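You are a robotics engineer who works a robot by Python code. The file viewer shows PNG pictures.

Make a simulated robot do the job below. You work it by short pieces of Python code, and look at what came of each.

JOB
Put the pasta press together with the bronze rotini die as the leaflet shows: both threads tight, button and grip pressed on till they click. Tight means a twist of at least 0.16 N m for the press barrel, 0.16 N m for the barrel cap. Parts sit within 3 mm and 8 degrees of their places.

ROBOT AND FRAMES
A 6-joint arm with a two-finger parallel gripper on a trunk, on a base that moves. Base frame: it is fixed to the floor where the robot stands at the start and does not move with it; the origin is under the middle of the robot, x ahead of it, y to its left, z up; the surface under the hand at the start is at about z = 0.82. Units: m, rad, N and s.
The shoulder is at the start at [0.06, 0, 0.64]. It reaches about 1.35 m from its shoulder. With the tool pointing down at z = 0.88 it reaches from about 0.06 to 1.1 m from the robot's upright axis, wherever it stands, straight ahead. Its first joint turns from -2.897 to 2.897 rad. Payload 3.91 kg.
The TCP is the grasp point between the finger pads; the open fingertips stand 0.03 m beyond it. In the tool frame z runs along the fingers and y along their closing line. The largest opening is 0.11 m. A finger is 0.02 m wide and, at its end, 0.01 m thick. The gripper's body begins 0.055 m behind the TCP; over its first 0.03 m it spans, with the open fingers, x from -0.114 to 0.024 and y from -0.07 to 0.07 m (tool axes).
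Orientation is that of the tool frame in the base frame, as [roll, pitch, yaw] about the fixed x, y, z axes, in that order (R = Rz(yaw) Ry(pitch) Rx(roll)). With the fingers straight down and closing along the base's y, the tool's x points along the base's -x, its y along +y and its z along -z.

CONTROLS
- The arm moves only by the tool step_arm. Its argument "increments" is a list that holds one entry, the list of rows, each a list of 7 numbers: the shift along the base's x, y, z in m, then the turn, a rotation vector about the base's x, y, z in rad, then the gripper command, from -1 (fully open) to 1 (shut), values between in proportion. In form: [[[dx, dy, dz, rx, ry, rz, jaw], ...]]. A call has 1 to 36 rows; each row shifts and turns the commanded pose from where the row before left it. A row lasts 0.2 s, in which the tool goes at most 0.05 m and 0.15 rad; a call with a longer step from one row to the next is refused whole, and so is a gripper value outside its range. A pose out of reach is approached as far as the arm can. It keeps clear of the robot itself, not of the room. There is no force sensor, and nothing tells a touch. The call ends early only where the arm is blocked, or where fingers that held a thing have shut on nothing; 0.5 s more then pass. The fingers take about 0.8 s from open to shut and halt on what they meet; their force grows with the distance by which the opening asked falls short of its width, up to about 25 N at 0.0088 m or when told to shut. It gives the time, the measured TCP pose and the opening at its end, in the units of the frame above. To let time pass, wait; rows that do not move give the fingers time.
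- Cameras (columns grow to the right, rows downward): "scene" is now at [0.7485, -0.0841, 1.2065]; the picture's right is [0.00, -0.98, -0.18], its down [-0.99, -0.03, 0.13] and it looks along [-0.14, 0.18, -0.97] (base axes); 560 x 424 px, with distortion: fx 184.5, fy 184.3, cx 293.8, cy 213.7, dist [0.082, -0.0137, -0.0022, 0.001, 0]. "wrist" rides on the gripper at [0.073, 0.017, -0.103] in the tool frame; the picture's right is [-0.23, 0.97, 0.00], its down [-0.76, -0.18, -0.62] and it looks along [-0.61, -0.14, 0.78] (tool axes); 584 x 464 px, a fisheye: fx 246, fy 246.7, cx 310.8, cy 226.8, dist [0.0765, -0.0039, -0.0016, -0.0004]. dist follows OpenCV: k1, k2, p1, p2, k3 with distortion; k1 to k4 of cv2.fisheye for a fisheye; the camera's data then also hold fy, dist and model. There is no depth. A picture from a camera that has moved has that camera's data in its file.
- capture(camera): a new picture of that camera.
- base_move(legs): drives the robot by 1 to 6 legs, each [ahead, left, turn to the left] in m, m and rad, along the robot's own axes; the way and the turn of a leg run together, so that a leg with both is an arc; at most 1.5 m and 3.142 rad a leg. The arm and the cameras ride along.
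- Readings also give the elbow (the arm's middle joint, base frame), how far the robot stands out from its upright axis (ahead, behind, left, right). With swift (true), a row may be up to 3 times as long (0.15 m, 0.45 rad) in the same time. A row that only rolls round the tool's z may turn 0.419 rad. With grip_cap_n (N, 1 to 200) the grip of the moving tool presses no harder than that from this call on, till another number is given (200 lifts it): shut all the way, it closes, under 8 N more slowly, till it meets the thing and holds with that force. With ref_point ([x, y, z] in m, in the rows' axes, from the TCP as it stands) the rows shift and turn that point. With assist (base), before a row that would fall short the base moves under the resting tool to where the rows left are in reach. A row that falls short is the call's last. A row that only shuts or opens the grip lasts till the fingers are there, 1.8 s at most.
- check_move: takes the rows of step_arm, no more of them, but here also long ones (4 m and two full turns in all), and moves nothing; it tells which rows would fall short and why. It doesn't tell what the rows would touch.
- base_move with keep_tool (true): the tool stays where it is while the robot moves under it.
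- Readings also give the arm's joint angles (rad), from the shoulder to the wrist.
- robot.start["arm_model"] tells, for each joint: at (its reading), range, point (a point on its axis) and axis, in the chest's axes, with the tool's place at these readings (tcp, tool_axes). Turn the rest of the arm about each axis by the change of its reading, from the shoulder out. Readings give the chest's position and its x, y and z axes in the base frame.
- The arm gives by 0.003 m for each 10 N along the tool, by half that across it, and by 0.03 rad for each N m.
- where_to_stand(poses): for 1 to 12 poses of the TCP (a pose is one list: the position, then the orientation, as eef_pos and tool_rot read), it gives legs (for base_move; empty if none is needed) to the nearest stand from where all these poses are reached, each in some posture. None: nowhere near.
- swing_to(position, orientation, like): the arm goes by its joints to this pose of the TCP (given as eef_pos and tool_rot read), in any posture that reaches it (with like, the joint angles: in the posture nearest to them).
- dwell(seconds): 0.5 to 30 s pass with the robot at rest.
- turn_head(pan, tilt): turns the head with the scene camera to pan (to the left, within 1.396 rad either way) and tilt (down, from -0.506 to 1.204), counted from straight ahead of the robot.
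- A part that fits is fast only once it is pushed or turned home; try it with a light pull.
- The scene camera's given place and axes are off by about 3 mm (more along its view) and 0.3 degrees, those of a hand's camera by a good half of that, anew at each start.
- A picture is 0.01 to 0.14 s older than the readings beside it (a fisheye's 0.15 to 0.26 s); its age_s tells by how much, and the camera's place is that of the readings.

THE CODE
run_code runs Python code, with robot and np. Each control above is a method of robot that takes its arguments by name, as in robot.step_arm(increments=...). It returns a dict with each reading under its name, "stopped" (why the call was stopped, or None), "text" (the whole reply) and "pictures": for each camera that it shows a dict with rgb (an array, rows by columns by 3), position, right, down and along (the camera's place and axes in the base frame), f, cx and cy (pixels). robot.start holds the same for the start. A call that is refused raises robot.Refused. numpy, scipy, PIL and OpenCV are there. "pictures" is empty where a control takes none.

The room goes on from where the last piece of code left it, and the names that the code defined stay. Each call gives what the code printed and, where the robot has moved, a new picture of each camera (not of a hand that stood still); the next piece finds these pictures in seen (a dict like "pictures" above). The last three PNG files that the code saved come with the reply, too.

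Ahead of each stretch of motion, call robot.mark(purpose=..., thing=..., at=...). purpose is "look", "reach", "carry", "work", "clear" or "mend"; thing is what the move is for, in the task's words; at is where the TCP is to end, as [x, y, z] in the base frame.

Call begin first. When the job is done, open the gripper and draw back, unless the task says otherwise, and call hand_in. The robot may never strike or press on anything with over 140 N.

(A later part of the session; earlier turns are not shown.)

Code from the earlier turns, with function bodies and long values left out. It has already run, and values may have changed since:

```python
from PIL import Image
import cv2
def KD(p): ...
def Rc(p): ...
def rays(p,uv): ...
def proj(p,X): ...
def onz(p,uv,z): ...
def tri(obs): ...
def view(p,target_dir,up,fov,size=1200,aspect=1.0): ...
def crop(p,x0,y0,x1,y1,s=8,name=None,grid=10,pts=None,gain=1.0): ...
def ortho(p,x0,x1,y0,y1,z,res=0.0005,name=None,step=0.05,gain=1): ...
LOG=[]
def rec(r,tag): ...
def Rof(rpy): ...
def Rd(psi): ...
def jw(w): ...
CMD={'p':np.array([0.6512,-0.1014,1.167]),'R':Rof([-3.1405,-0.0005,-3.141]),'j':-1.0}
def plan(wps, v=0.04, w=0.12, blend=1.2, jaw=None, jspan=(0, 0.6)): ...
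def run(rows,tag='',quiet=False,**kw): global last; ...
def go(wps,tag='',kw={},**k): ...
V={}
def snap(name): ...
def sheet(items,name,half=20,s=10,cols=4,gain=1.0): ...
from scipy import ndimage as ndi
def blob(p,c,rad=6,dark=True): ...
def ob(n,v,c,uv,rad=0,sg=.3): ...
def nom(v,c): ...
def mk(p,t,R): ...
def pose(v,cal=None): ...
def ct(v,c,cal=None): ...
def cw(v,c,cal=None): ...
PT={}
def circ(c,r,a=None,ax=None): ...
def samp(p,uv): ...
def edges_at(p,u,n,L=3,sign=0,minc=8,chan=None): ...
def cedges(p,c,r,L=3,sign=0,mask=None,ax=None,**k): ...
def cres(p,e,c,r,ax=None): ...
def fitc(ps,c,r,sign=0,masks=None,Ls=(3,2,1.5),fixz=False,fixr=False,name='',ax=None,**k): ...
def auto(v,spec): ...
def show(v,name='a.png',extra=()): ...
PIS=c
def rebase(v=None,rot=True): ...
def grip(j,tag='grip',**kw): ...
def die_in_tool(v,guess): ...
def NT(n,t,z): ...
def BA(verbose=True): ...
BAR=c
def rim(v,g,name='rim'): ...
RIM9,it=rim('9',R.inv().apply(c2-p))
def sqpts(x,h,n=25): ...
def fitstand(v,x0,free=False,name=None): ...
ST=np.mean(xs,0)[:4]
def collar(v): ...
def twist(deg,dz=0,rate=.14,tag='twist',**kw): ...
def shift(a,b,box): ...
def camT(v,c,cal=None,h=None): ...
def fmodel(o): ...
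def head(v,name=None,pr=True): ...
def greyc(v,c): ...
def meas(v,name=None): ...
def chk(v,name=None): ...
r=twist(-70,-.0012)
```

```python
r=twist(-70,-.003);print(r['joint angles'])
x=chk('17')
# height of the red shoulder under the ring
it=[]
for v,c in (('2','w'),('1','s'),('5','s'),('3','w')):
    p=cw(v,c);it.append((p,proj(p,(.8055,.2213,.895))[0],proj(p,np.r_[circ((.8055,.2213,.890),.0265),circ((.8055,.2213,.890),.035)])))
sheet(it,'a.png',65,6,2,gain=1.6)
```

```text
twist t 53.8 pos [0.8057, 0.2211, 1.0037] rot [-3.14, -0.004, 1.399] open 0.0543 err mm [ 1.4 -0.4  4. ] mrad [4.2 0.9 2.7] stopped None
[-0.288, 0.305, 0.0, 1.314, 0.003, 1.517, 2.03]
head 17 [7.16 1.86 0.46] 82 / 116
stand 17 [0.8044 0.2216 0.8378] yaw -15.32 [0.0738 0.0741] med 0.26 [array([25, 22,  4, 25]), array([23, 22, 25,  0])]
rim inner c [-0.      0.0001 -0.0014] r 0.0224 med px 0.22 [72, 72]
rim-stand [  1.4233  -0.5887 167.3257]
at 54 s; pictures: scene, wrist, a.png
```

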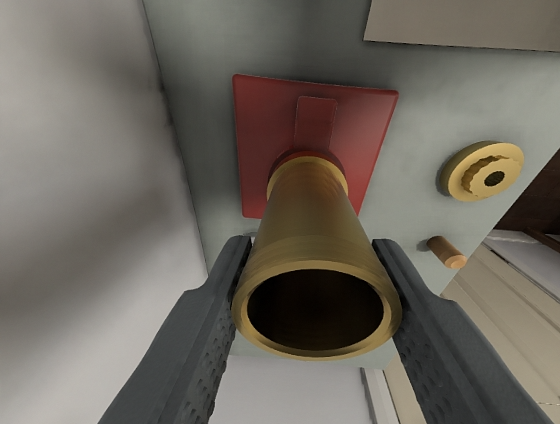

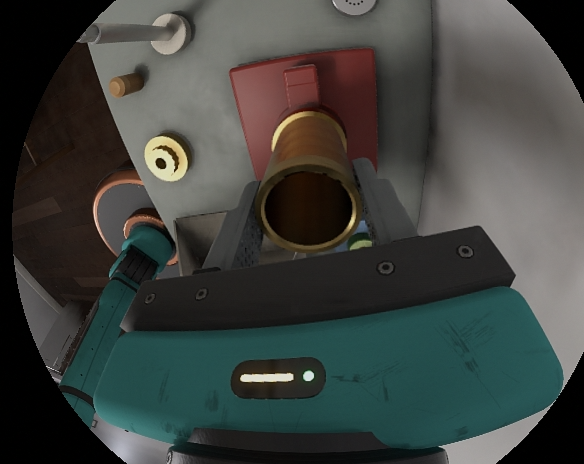

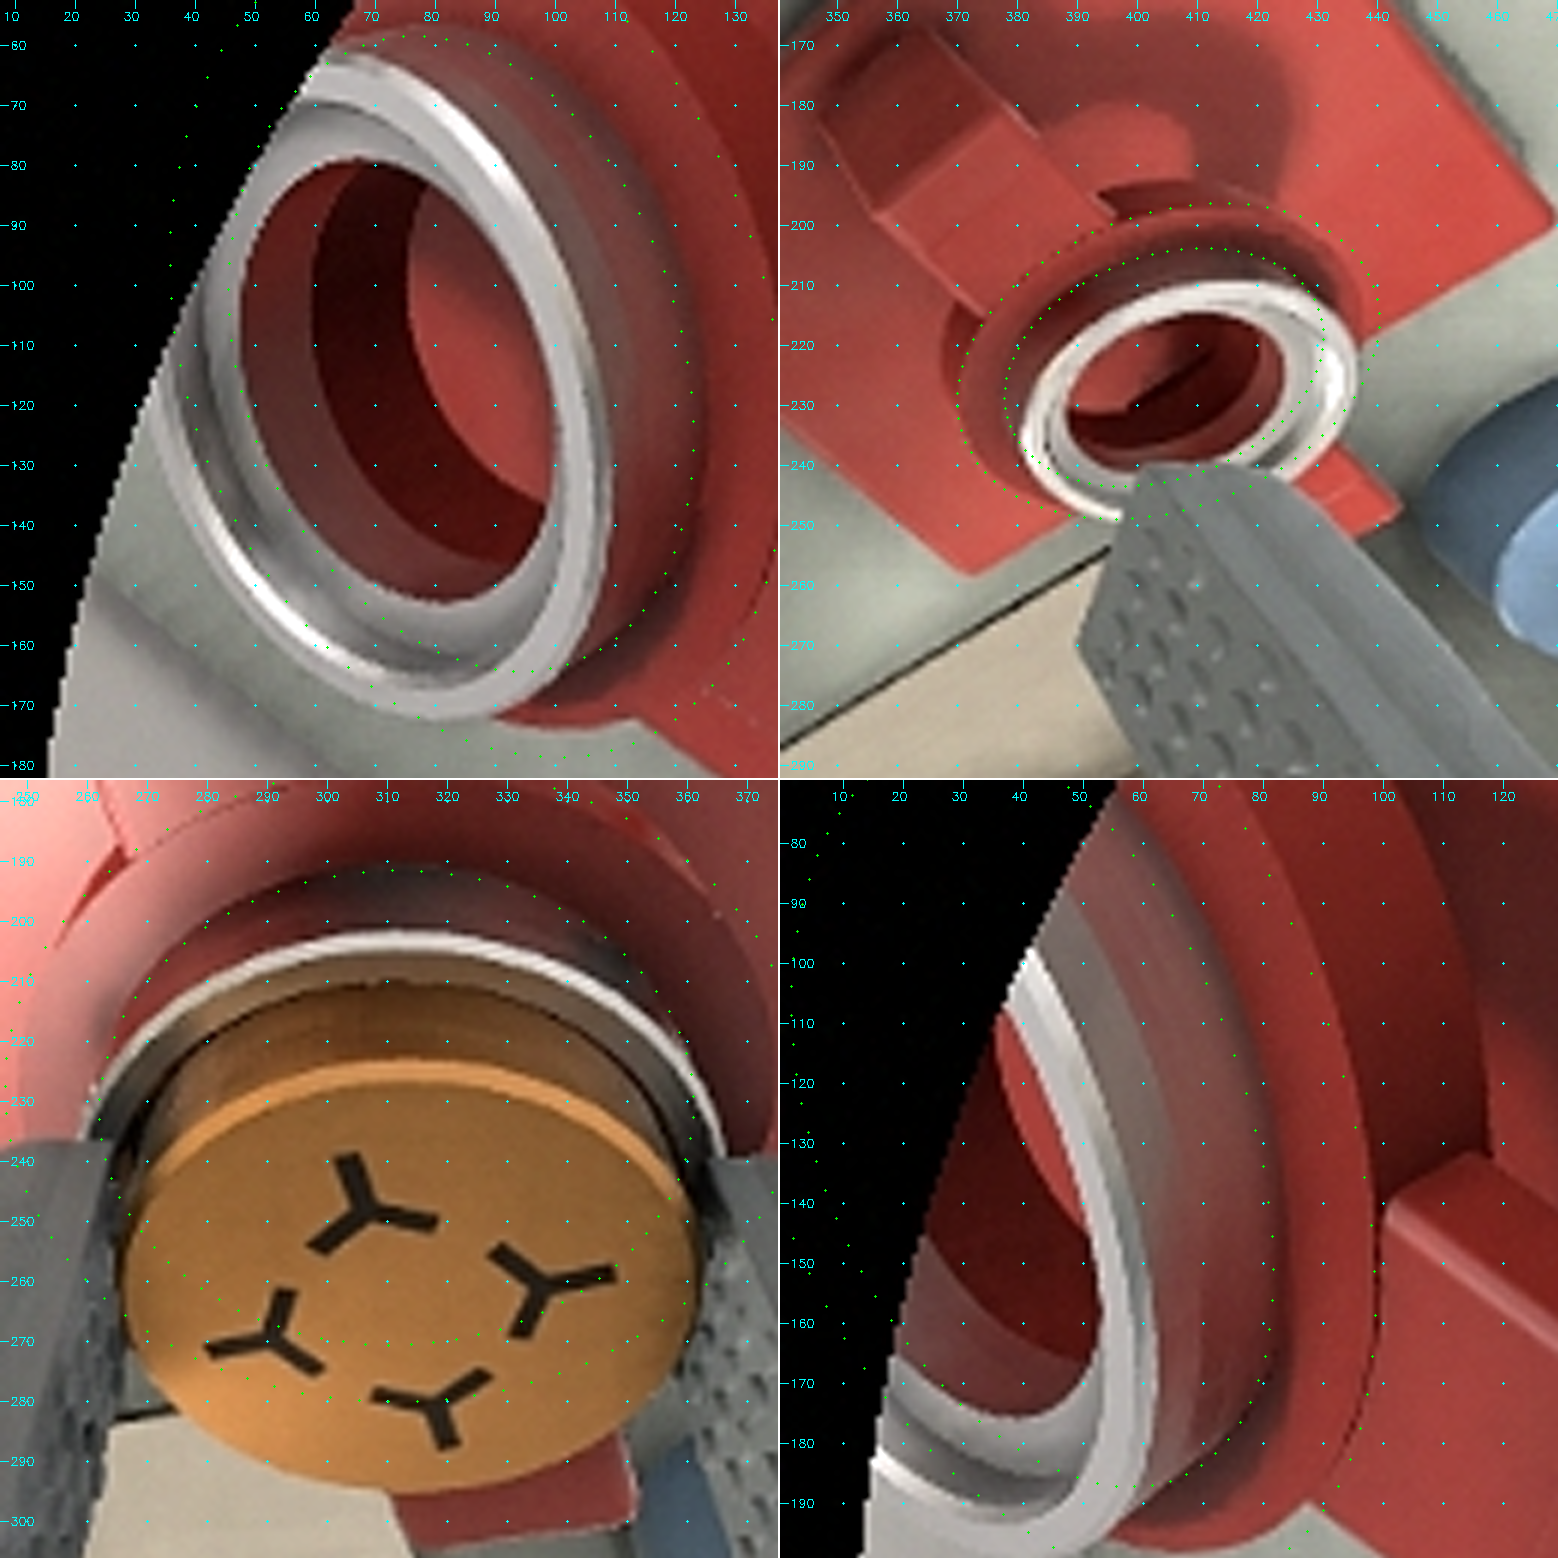

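```python
for v in ['7','8']:
    ps=[cw(v,'s'),cw(v,'w')]
    c,r,_=fitc(ps,BAR,.0225,name='top inner',sign=1,Ls=(5,3,2))
    co,ro,_=fitc(ps,c+[0,0,.0015],.027,name='top outer',sign=-1,chan=(1,0,-1),minc=3)
    for p,uv in zip(ps,[[(323,183.3)],[(288,139.3)]] if v=='7' else [[],[(307,161.7)]]):
        for u in uv:
            zs=np.arange(.81,.87,.0005);e=[abs(np.linalg.norm(onz(p,u,z)[0][:2]-c[:2])-.0225) for z in zs];print(v,u,'bore ends at z',zs[np.argmin(e)])
for e in LOG[-11:]:print(e['tag'],e['joint angles'],np.round(e['dp']*1e3,1),np.round(e['dr']*1e3,1))
sheet([(V[v][c],(310,185) if c=='s' else (310,135)) for c in 'sw' for v in ('13','17')],'a.png',55,8,2,gain=1.5)
```

```text
top inner c [ 0.754  -0.2715  0.9298] r 0.0228 med px 0.22 [72, 72]
top outer c [ 0.7542 -0.2717  0.9318] r 0.0269 med px 0.10 [72, 72]
7 (323, 183.3) bore ends at z 0.8314999999999977
7 (288, 139.3) bore ends at z 0.8329999999999975
top inner c [ 0.7544 -0.2706  0.9284] r 0.0225 med px 0.29 [72, 67]
top outer c [ 0.7545 -0.2706  0.9301] r 0.0269 med px 0.22 [72, 56]
8 (307, 161.7) bore ends at z 0.8314999999999977
grip [0.375, 0.258, 0.0, 1.508, 0.0, 1.375, -1.689] [ 0.8 -2.4 -1.5] [1.9 3.2 0.4]
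barrel over stand [-0.288, 0.311, 0.0, 1.241, 0.003, 1.587, -2.85] [-1.1  0.4  1.7] [ 4.6  1.  -3. ]
barrel down [-0.288, 0.307, 0.0, 1.3, 0.002, 1.531, -2.859] [0.5 1.4 2.5] [1.6 0.  6. ]
twist [-0.29, 0.305, 0.0, 1.302, -0.002, 1.529, -0.766] [0.2 0.  3.8] [-0.6  1.   9.4]
twist [-0.29, 0.307, 0.0, 1.302, 0.0, 1.527, 2.032] [ 0.7 -0.3  2.5] [-0.1 -0.6  3.7]
open [-0.288, 0.305, 0.0, 1.309, 0.0, 1.522, 2.032] [ 0.1 -1.4 -0.4] [-0.9  0.8  0.7]
wind back [-0.29, 0.305, 0.0, 1.312, -0.002, 1.52, -1.635] [-0.3 -1.1 -0.9] [-0.7 -0.9  5.7]
grip [-0.29, 0.305, 0.0, 1.309, -0.003, 1.522, -1.635] [ 0.6 -0.5 -0. ] [-2.6 -1.6  5.7]
twist [-0.29, 0.307, 0.0, 1.309, -0.002, 1.524, -0.415] [-0.6 -0.6 -0.5] [-0.7  3.3  7.5]
twist [-0.288, 0.307, 0.0, 1.311, 0.003, 1.524, 0.812] [0.7 0.4 0.9] [4.4 4.4 3. ]
twist [-0.288, 0.305, 0.0, 1.314, 0.003, 1.517, 2.03] [ 1.4 -0.4  4. ] [4.2 0.9 2.7]
at 54 s; pictures: a.png
```

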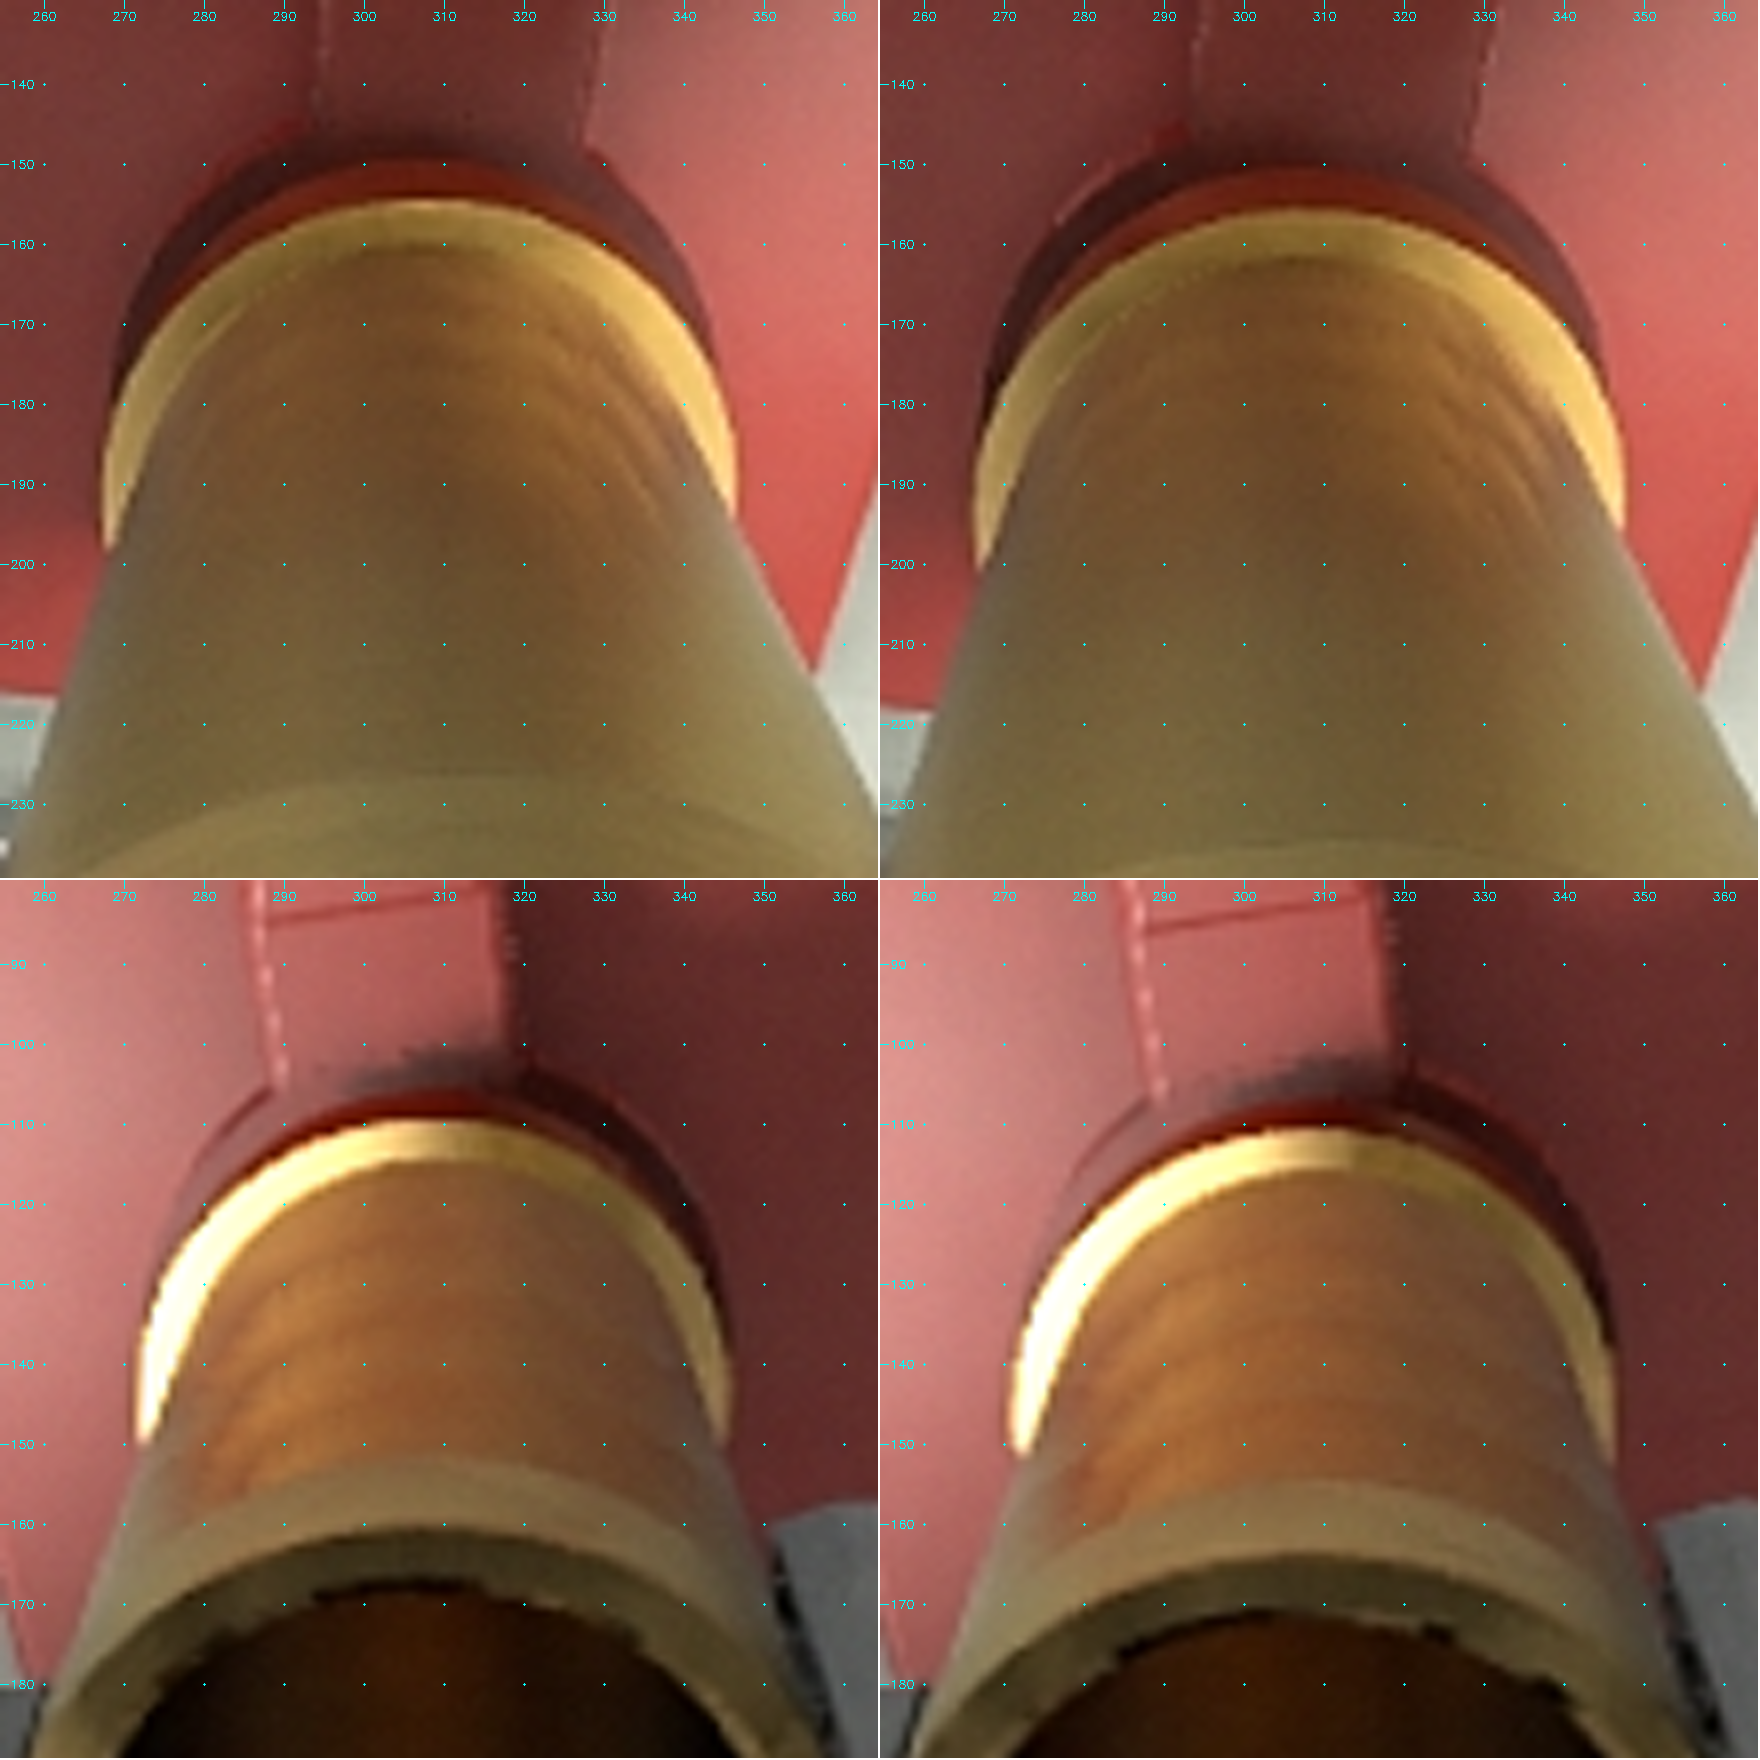

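```python
r=run([[0,0,.002,0,0,0,1]]*3,'light pull');print(r['joint angles'])
x=chk('18')
```

```text
light pull t 54.6 pos [0.8057, 0.221, 1.0037] rot [-3.14, -0.002, 1.397] open 0.0542 err mm [ 1.4 -0.5 -2. ] mrad [2.2 1.2 0.7] stopped None
[-0.288, 0.305, 0.0, 1.314, 0.002, 1.517, 2.033]
head 18 [7.15 1.63 0.67] 75 / 116
stand 18 [0.8044 0.2215 0.8379] yaw -15.05 [0.0738 0.0741] med 0.25 [array([25, 22,  4, 25]), array([24, 23, 25,  0])]
rim inner c [ 0.      0.     -0.0014] r 0.0225 med px 0.13 [62, 72]
rim-stand [  1.3089  -0.4689 167.1898]
at 55 s; pictures: scene, wrist
```

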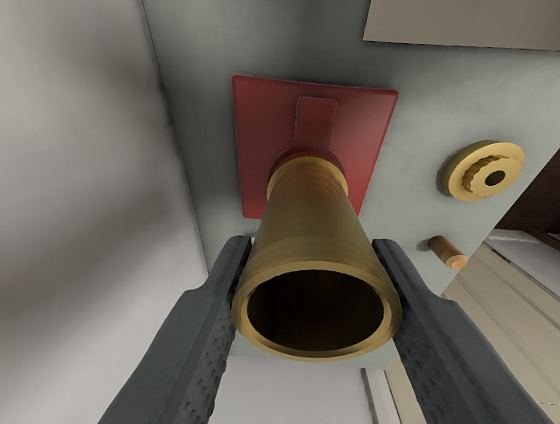

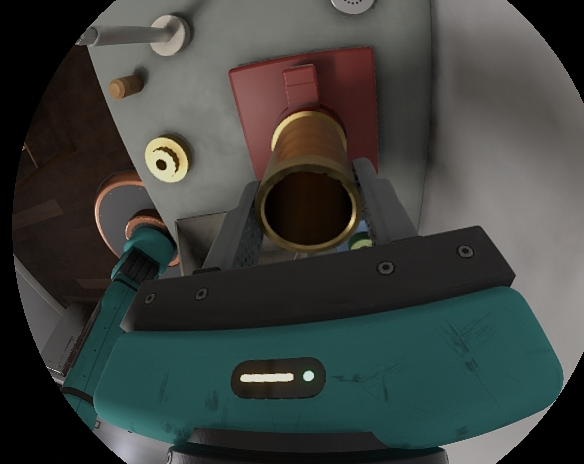

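```python
run([[0,0,-.002,0,0,0,1],[0,0,0,0,0,0,jw(.066)]],'open')
twist(275,0,rate=.38,tag='wind back')
r=grip(1,grip_cap_n=12);print(r['joint angles'])
x=chk('19')
r=twist(-135,-.0025);print(r['joint angles'])
x=chk('20')
```

```text
open t 55.4 pos [0.8049, 0.2205, 1.0022] rot [-3.139, 0.001, 1.395] open 0.0661 err mm [ 0.6 -1.  -1.5] mrad [-0.5  2.7 -1.3] stopped None
wind back t 58.8 pos [0.8047, 0.2211, 1.0032] rot [3.141, -0.001, -0.085] open 0.0661 err mm [ 0.4 -0.4 -0.5] mrad [-0.7 -0.9  2.3] stopped None
grip t 59.8 pos [0.8045, 0.2212, 1.0037] rot [3.141, 0.0, -0.085] open 0.0546 err mm [ 0.2 -0.3 -0. ] mrad [-0.6  0.1  2.3] stopped None
[-0.29, 0.304, 0.0, 1.312, 0.0, 1.52, -2.766]
head 19 [ 6.13 -1.81 -0.05] 75 / 116
stand 19 [0.8049 0.2218 0.8365] yaw -15.11 [0.0738 0.0741] med 0.28 [array([ 5, 25, 13, 17]), array([25,  0, 19, 21])]
rim inner c [-0.0004 -0.0002  0.0016] r 0.0229 med px 0.14 [31, 72]
rim-stand [ -0.8556  -0.3138 165.5934]
twist t 64.0 pos [0.8046, 0.2215, 1.0027] rot [-3.141, -0.002, -2.439] open 0.0546 err mm [0.3 0.  1.5] mrad [-1.7  1.1  4.5] stopped None
[-0.29, 0.307, 0.0, 1.311, 0.0, 1.52, -0.414]
head 20 [-1.44 -0.37  0.11] 85 / 116
stand 20 [0.804  0.2218 0.8363] yaw -15.24 [0.0738 0.0741] med 0.19 [array([25,  7, 25,  8]), array([12, 25, 11, 25])]
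rim inner c [-0.0008 -0.0002  0.0012] r 0.0229 med px 0.26 [32, 72]
rim-stand [  1.2931   0.0758 165.1882]
at 64 s; pictures: scene, wrist
```

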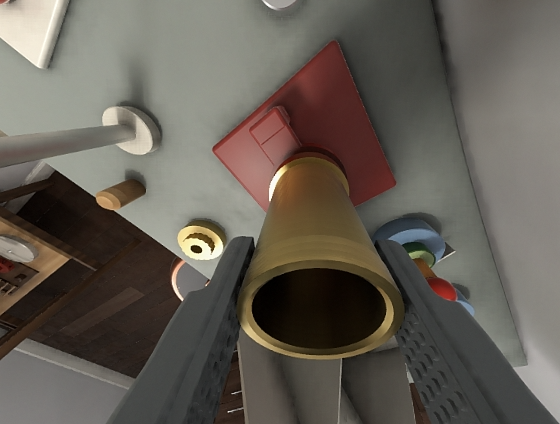

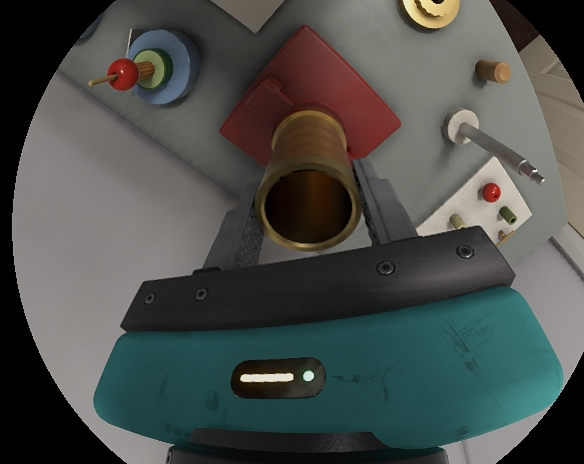

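```python
import io,contextlib
def rim(v,g,name='rim'):
    ps=[ct(v,'s'),ct(v,'w')];best=None
    for z in np.arange(-.008,.008,.001):
        c=np.array([0,0,z]);sc=0
        for p in ps:sc+=(samp(p,proj(p,circ(c,.0240))).mean(1)-samp(p,proj(p,circ(c,.0212))).mean(1)).clip(0,40).mean()
        if best is None or sc>best[0]:best=(sc,c)
    c,r,it=fitc(ps,best[1],.0225,name=name+' inner',sign=1,Ls=(5,3,2),minc=4)
    return c,it
for v in ('15','19','20'):meas(v)
```

```text
stand 15 [0.8039 0.2224 0.8356] yaw -15.09 [0.0738 0.0741] med 0.19 [array([25,  6, 25,  8]), array([12, 25, 11, 25])]
rim inner c [-0.0008  0.0001 -0.0005] r 0.0223 med px 0.27 [72, 72]
rim-stand [  0.4218  -0.8747 168.2648]
stand 19 [0.8049 0.2218 0.8365] yaw -15.11 [0.0738 0.0741] med 0.28 [array([ 5, 25, 13, 17]), array([25,  0, 19, 21])]
rim inner c [ 0.001   0.0002 -0.0003] r 0.0223 med px 0.30 [71, 72]
rim-stand [  0.5328  -0.8371 167.5522]
stand 20 [0.804  0.2218 0.8363] yaw -15.24 [0.0738 0.0741] med 0.19 [array([25,  7, 25,  8]), array([12, 25, 11, 25])]
rim inner c [ 0.0003  0.0001 -0.0003] r 0.0224 med px 0.20 [72, 72]
rim-stand [  0.2755  -0.4226 166.6857]
at 64 s; pictures: none, as the robot has not moved
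```

```python
r=twist(-140,-.001);print(r['joint angles'])
x=chk('21')
```

```text
twist t 68.3 pos [0.8053, 0.2208, 1.0011] rot [-3.14, -0.001, 1.399] open 0.0546 err mm [ 1.  -0.7  0.9] mrad [1.3 1.4 2.7] stopped None
[-0.288, 0.305, 0.0, 1.314, 0.002, 1.517, 2.03]
head 21 [6.69 1.83 0.09] 88 / 116
stand 21 [0.8041 0.2215 0.8358] yaw -15.35 [0.0738 0.0741] med 0.25 [array([25, 22,  4, 25]), array([23, 23, 25,  0])]
rim inner c [ 0.0003  0.0001 -0.0004] r 0.0224 med px 0.19 [72, 72]
rim-stand [  1.3309  -0.3997 165.7609]
at 68 s; pictures: scene, wrist
```

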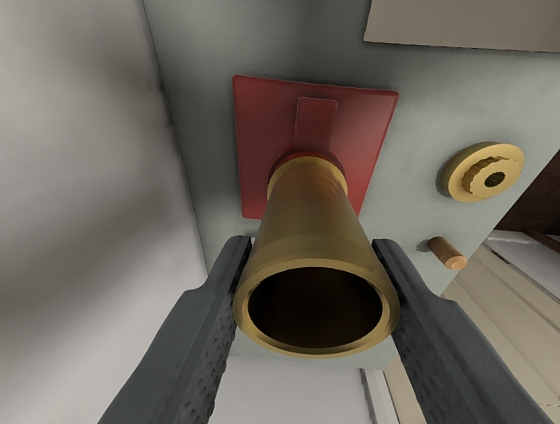

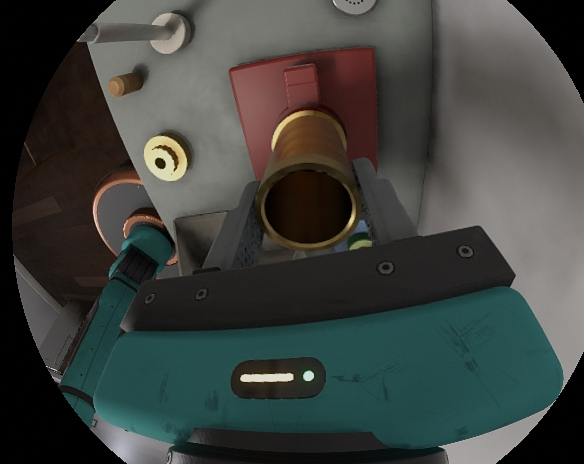

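```python
grip(jw(.066),'open')
twist(275,0,rate=.38,tag='wind back')
r=grip(1,grip_cap_n=12)
x=chk('22')
r=twist(-135,-.0015);print(r['joint angles'])
x=chk('23')
if abs(np.degrees(x[3])+15.15)<.7 and last['dr'][2]<.011:
    r=twist(-140,-.0008);print(r['joint angles'])
    x=chk('24')
```

```text
open t 68.8 pos [0.8052, 0.2215, 0.9992] rot [-3.14, 0.0, 1.4] open 0.0664 err mm [ 0.9  0.  -1. ] mrad [0.3 1.6 3.7] stopped None
wind back t 72.3 pos [0.8045, 0.2218, 0.9997] rot [-3.141, -0.002, -0.088] open 0.0664 err mm [ 0.2  0.3 -0.5] mrad [ 0.4 -2.  -0.7] stopped None
grip t 73.3 pos [0.8044, 0.2216, 0.9996] rot [3.14, 0.0, -0.088] open 0.054 err mm [ 0.1  0.1 -0.6] mrad [-1.6  0.1 -0.7] stopped None
head 22 [ 6.59 -2.   -0.03] 73 / 116
stand 22 [0.8043 0.222  0.8357] yaw -15.24 [0.0738 0.0741] med 0.35 [array([ 5, 25, 13, 18]), array([25,  0, 17, 18])]
rim inner c [ 0.0003  0.0001 -0.002 ] r 0.0223 med px 0.31 [70, 72]
rim-stand [  0.4617  -0.5863 165.8897]
twist t 77.5 pos [0.8047, 0.2214, 0.9996] rot [3.141, 0.001, -2.444] open 0.054 err mm [ 0.4 -0.1  0.9] mrad [ 1.1 -0.4 -0.5] stopped None
[-0.288, 0.305, 0.0, 1.319, 0.0, 1.511, -0.407]
head 23 [-1.   -0.22  0.14] 77 / 116
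stand 23 [0.8042 0.2217 0.8364] yaw -15.24 [0.0738 0.0741] med 0.17 [array([25,  6, 25,  8]), array([12, 25, 10, 25])]
rim inner c [ 0.0003  0.     -0.002 ] r 0.0224 med px 0.20 [72, 72]
rim-stand [  0.2749  -0.5198 165.1838]
twist t 81.8 pos [0.8046, 0.2217, 0.9994] rot [-3.142, 0.002, 1.399] open 0.054 err mm [0.3 0.2 1.5] mrad [-2.  -0.1  2.7] stopped None
[-0.288, 0.305, 0.0, 1.319, -0.002, 1.511, 2.032]
head 24 [7.18 1.69 0.46] 75 / 116
stand 24 [0.8037 0.2222 0.8373] yaw -15.24 [0.0738 0.0741] med 0.26 [array([25, 22,  4, 25]), array([23, 23, 25,  0])]
rim inner c [ 0.0003  0.0001 -0.0021] r 0.0224 med px 0.22 [72, 72]
rim-stand [  1.0609  -0.2193 164.1836]
at 82 s; pictures: scene, wrist
```

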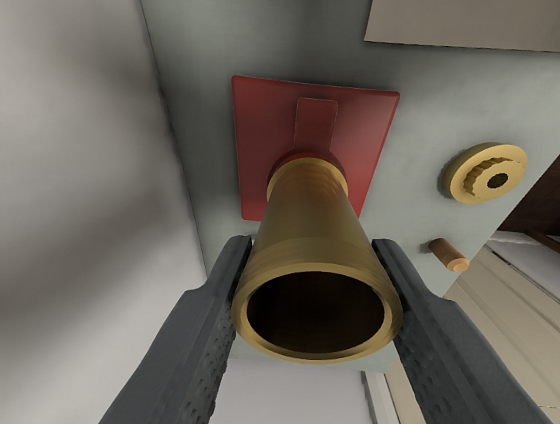

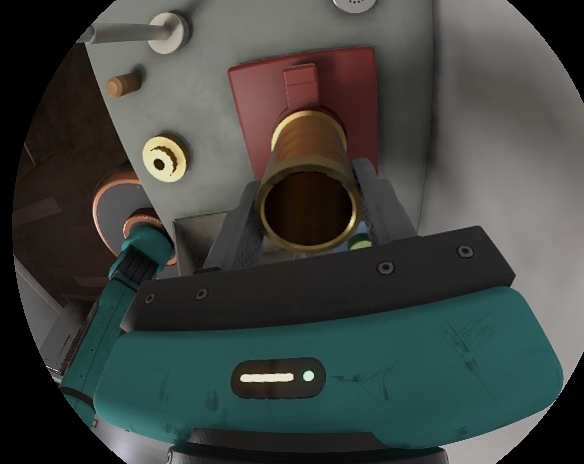

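```python
grip(jw(.066),'open')
twist(275,0,rate=.38,tag='wind back')
r=grip(1,grip_cap_n=12)
x=chk('25')
r=twist(-135,-.0015);print(r['joint angles'])
x=chk('26')
```

```text
open t 82.5 pos [0.8041, 0.2201, 0.9985] rot [-3.142, 0.002, 1.397] open 0.066 err mm [-0.2 -1.4  0.6] mrad [-2.  -0.1  0.7] stopped None
wind back t 85.9 pos [0.8042, 0.2208, 0.9988] rot [3.141, -0.004, -0.088] open 0.066 err mm [-0.1 -0.7  0.9] mrad [-0.9 -3.9 -0.7] stopped None
grip t 87.0 pos [0.8045, 0.2223, 0.9986] rot [3.141, -0.003, -0.087] open 0.0537 err mm [0.2 0.8 0.7] mrad [-0.9 -2.9  0.3] stopped None
head 25 [ 6.57 -2.12 -0.  ] 74 / 116
stand 25 [0.8048 0.2231 0.8357] yaw -15.28 [0.0738 0.0741] med 0.39 [array([ 5, 25, 12, 19]), array([25,  0, 17, 15])]
rim inner c [ 0.0006  0.0001 -0.0022] r 0.0223 med px 0.39 [70, 72]
rim-stand [  0.2588  -0.9882 165.0673]
twist t 91.1 pos [0.8049, 0.2207, 0.9969] rot [3.141, -0.003, -2.429] open 0.0536 err mm [ 0.6 -0.8  0.5] mrad [-1.5  2.7 14.5] stopped None
[-0.288, 0.305, 0.0, 1.321, -0.002, 1.513, -0.422]
head 26 [-0.69 -0.29  0.16] 67 / 116
stand 26 [0.8052 0.2218 0.8357] yaw -15.14 [0.0738 0.0741] med 0.16 [array([25,  6, 25,  8]), array([12, 25, 10, 25])]
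rim inner c [-0.0008 -0.0001 -0.0028] r 0.0224 med px 0.33 [72, 71]
rim-stand [  0.2778  -0.6232 163.9628]
at 91 s; pictures: scene, wrist
```

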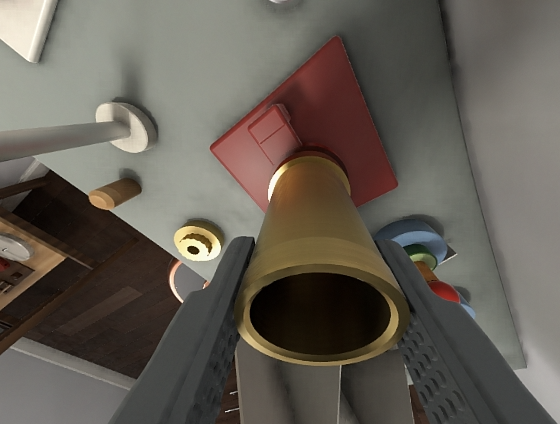

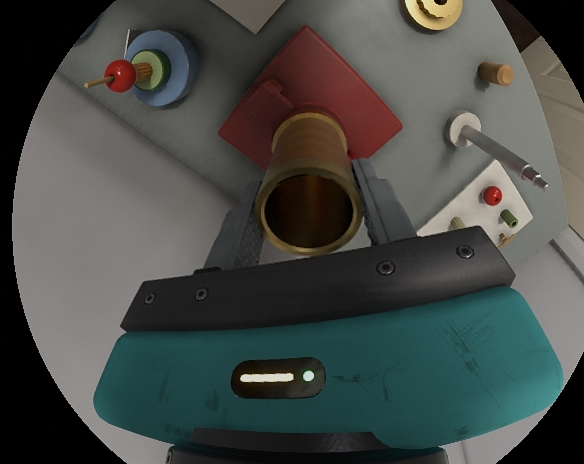

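```python
r=twist(-20,0,rate=.1);print(r['joint angles'])
x=chk('27')
r=grip(jw(.068),'open');print(r['joint angles'])
x=chk('28')
```

```text
twist t 92.5 pos [0.8044, 0.2208, 0.9964] rot [-3.141, -0.005, -2.788] open 0.0534 err mm [ 0.1 -0.7 -0. ] mrad [-2.3  4.5  4.5] stopped None
[-0.288, 0.305, 0.0, 1.323, 0.0, 1.513, -0.065]
head 27 [0.25 1.44 0.04] 70 / 116
stand 27 [0.8053 0.2212 0.8358] yaw -15.38 [0.0738 0.0741] med 0.20 [array([25,  9, 25, 11]), array([ 8, 25, 12, 25])]
rim inner c [-0.0013 -0.     -0.0035] r 0.0224 med px 0.30 [72, 72]
rim-stand [  0.3528   0.0107 164.0476]
open t 93.2 pos [0.8044, 0.2201, 0.9957] rot [-3.141, -0.004, -2.799] open 0.0684 err mm [ 0.1 -1.4 -0.7] mrad [-1.9  3.6 -6.5] stopped None
[-0.288, 0.307, 0.0, 1.323, -0.002, 1.513, -0.054]
head 28 [-0.16  1.33  0.04] 85 / 116
stand 28 [0.8048 0.2217 0.8361] yaw -15.13 [0.0738 0.0741] med 0.17 [array([25,  9, 25, 11]), array([ 7, 25, 14, 25])]
rim inner c [-0.0006  0.0013 -0.0043] r 0.0224 med px 0.34 [72, 72]
rim-stand [ -0.2431  -0.1683 163.9608]
at 93 s; pictures: scene, wrist
```

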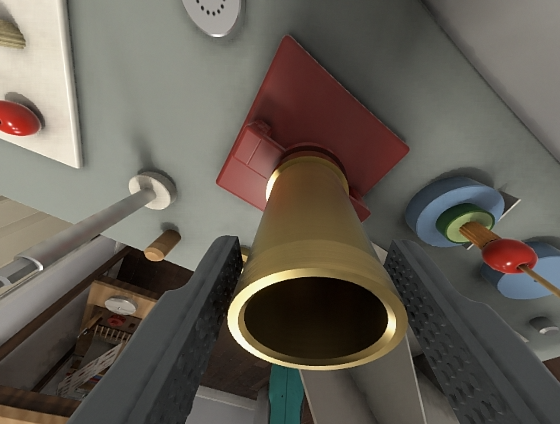

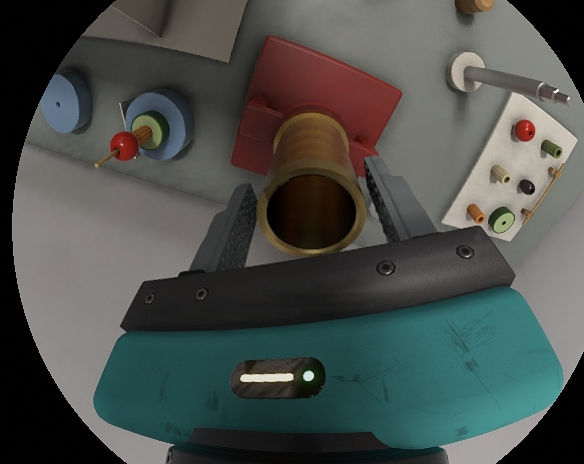

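```python
c,r,i=fitc([cw('1','s'),cw('1','w'),cw('2','w')],PIS,.0217,name='piston',sign=-1,minc=15);PIS=c
def side(p,c,z0,z1,half=.02,res=.0001,gain=1.3):
    d=np.array([c[0],c[1],0])-p['position'];d[2]=0;d/=np.linalg.norm(d);rt=np.cross(d,[0,0,1])
    U,Z=np.meshgrid(np.arange(-half,half,res),np.arange(z1,z0,-res))
    X=np.array([c[0],c[1],0])+U[...,None]*rt+Z[...,None]*np.array([0,0,1.])
    m=proj(p,X.reshape(-1,3)).reshape(*U.shape,2).astype(np.float32)
    im=np.clip(cv2.remap(p['rgb'],m[...,0],m[...,1],cv2.INTER_CUBIC)*gain,0,255).astype(np.uint8)
    for z in np.arange(np.ceil(z0/.005)*.005,z1,.005):
        r=int((z1-z)/res);cv2.putText(im,'%.3f'%z,(0,r+4),0,.4,(0,255,255),1)
        for u in (-.01,-.005,0,.005,.01):cv2.circle(im,(int((u+half)/res),r),1,(0,255,255),-1)
    cv2.putText(im,'az %.0f'%np.degrees(np.arctan2(-d[1],-d[0])),(200,14),0,.5,(0,255,0),1);im[:,-2:]=255
    return im
Image.fromarray(np.vstack([np.hstack([side(cw(v,c),PIS,.93,.99) for v,c in row]) for row in [[('1','w'),('4','w'),('5','w'),('28','w')],[('26','w'),('0','s'),('12','w'),('28','s')]]])).save('a.png')
```

```text
piston c [0.7127 0.3801 0.8357] r 0.0216 med px 0.10 [63, 61, 61]
at 93 s; pictures: a.png
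```

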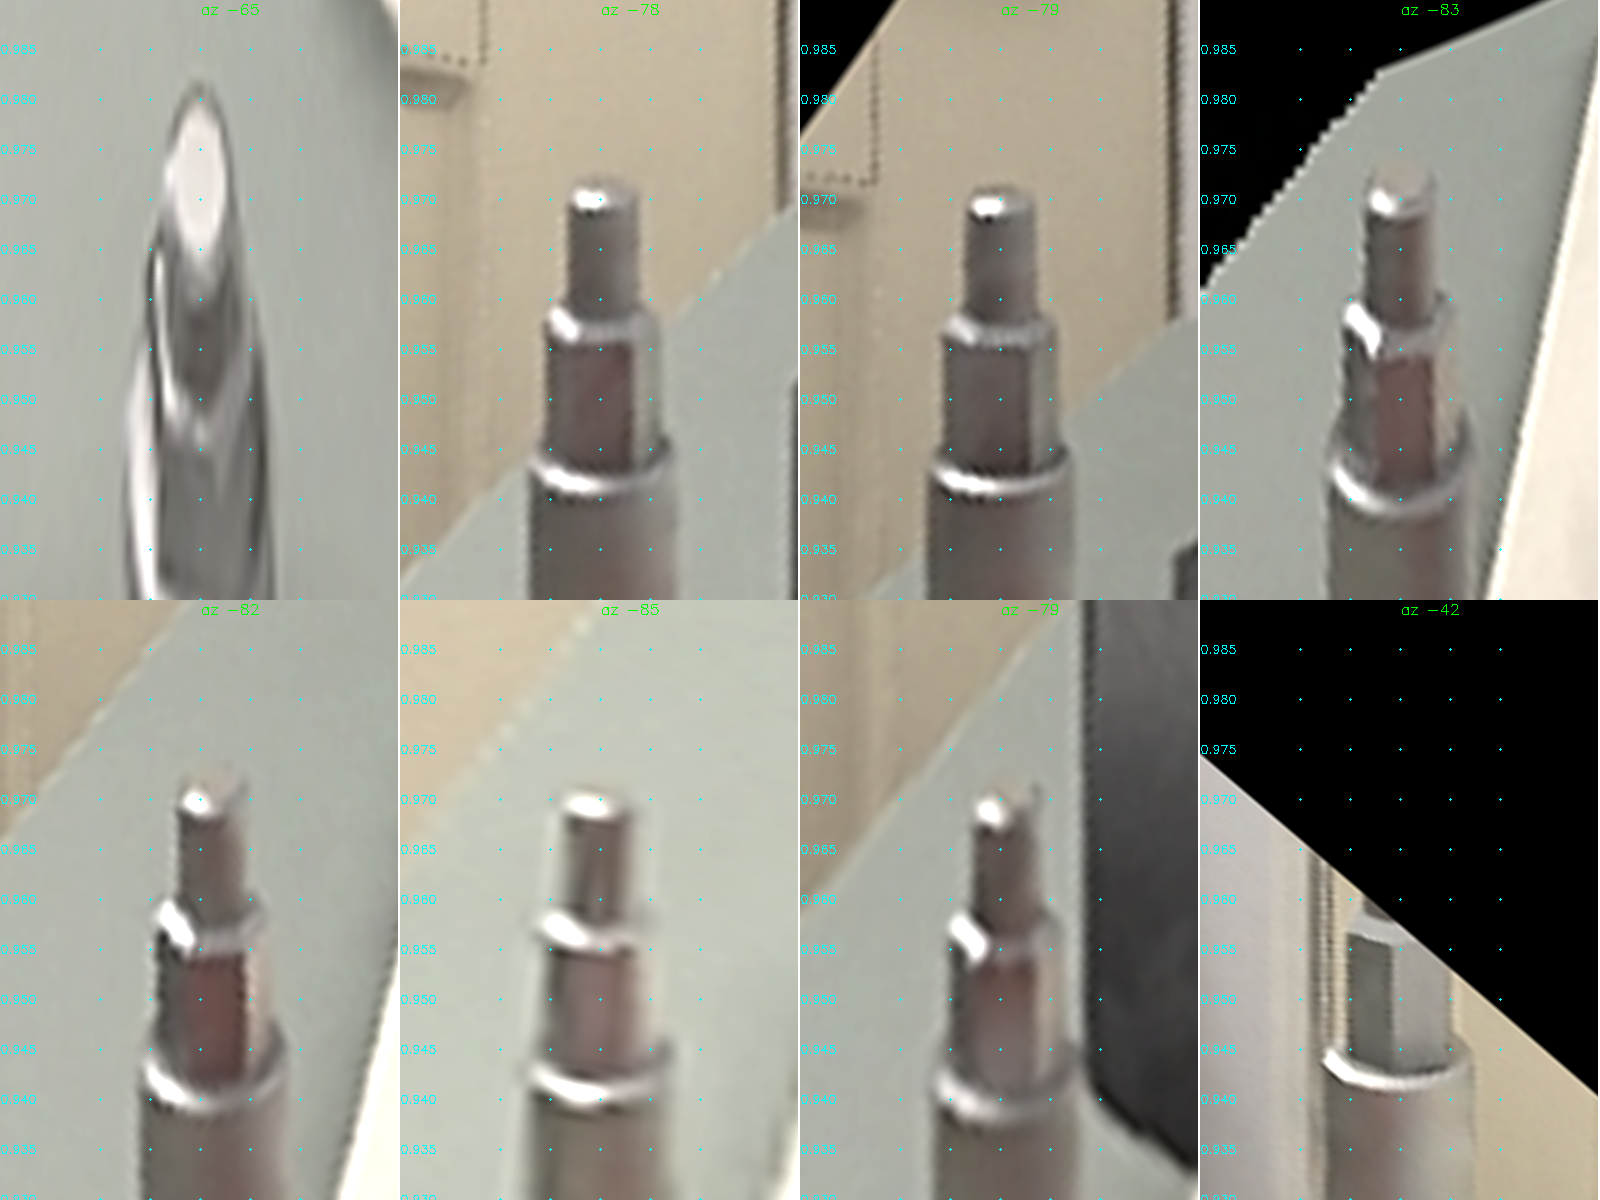

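```python
rebase()
robot.mark(purpose='reach',thing='plunger spindle',at=[0.7127,0.380,0.952])
go([((.8044,.2205,1.06),Rd(200),.03),((.7127,.380,1.06),Rd(200)),((.7127,.380,.985),Rd(200),.025)],'over spindle',jaw=jw(.04),jspan=(.35,.7),blend=1,kw=dict(grip_cap_n=200))
snap('29');head('29')
ps=[cw('29','s'),cw('29','w')]
c,r,it=fitc(ps,PIS,.0217,name='piston',sign=-1,minc=15,Ls=(4,2,1.5));print(c-pose('29')[0]);P29=c
sheet([(p,proj(p,(c[0],c[1],.93))[0],proj(p,np.r_[circ(c,r),circ((c[0],c[1],.9705),.003)[::3]])) for p in ps],'a.png',70,6,2,gain=1.3)
```

```text
over spindle t 96.0 pos [0.7127, 0.3807, 0.9848] rot [-3.14, -0.002, -2.789] open 0.0398 err mm [ 0.   0.7 -0.2] mrad [-2.2  1.3  3.5] stopped None
head 29 [-0.25  1.03 -0.03] 68 / 116
piston c [0.7113 0.3813 0.8346] r 0.0217 med px 0.12 [60, 62]
[-0.0014  0.0006 -0.1502]
at 96 s; pictures: scene, wrist, a.png
```

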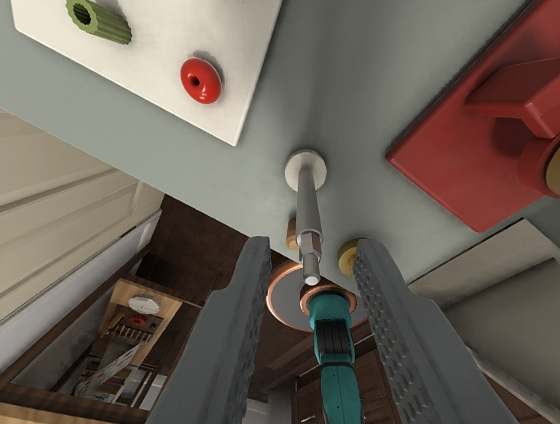

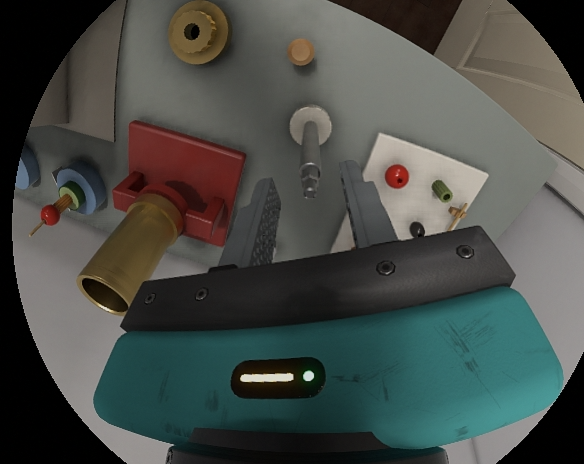

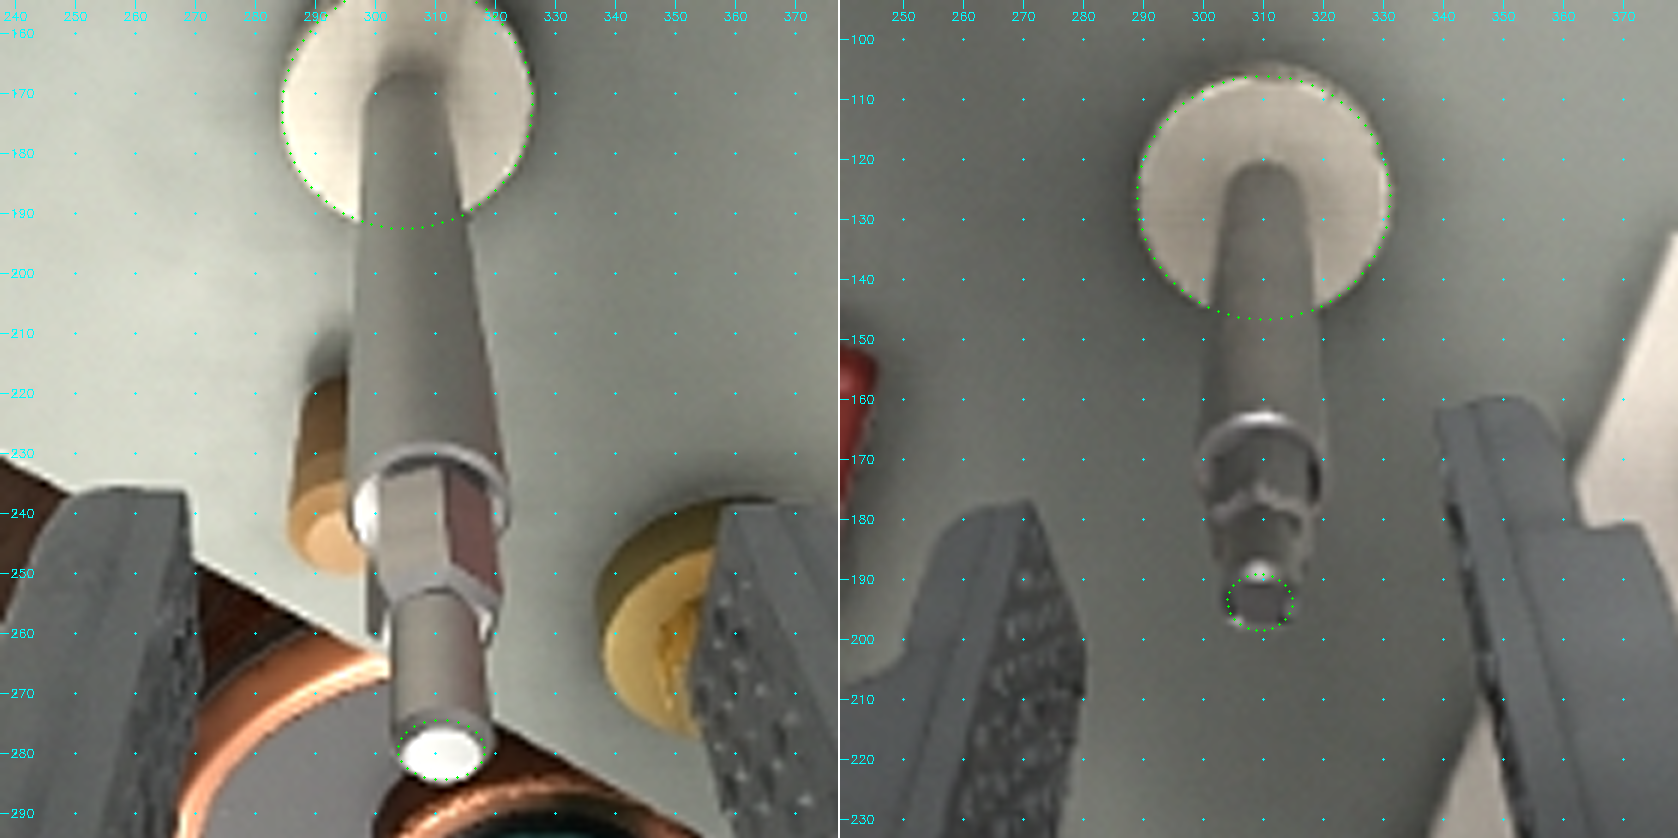

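```python
rebase('29',rot=False);p=CMD['p']
go([(p+[-.0014,.0006,-.0325],None,.012)],'at spindle',blend=.7,jaw=jw(.03))
grip(1)
def spin(v,name='a.png'):
    snap(v);head(v);ps=[ct(v,'s'),ct(v,'w')]
    c,r,it=fitc(ps,(0,0,.1165),.0217,name='piston (tool)',sign=-1,minc=12,Ls=(5,3,1.5))
    sheet([(p,proj(p,(0,0,.04))[0],proj(p,np.r_[circ(c,r),circ((0,0,-.0185),.003)[::3]])) for p in ps],name,110,4,2,gain=1.3)
    return c
PC=spin('30')
```

```text
at spindle t 97.4 pos [0.7106, 0.3824, 0.954] rot [-3.138, -0.004, -2.789] open 0.0306 err mm [-0.7  1.1  1.7] mrad [-4.7  2.5  3.5] stopped None
grip t 98.0 pos [0.7105, 0.3829, 0.9538] rot [-3.138, 0.004, -2.79] open 0.0142 err mm [-0.8  1.6  1.5] mrad [-2.  -5.   2.5] stopped None
head 30 [-2.13  1.75  0.31] 58 / 116
piston (tool) c [-0.0009 -0.0003  0.1179] r 0.0217 med px 0.24 [61, 61]
at 98 s; pictures: scene, wrist, a.png
```

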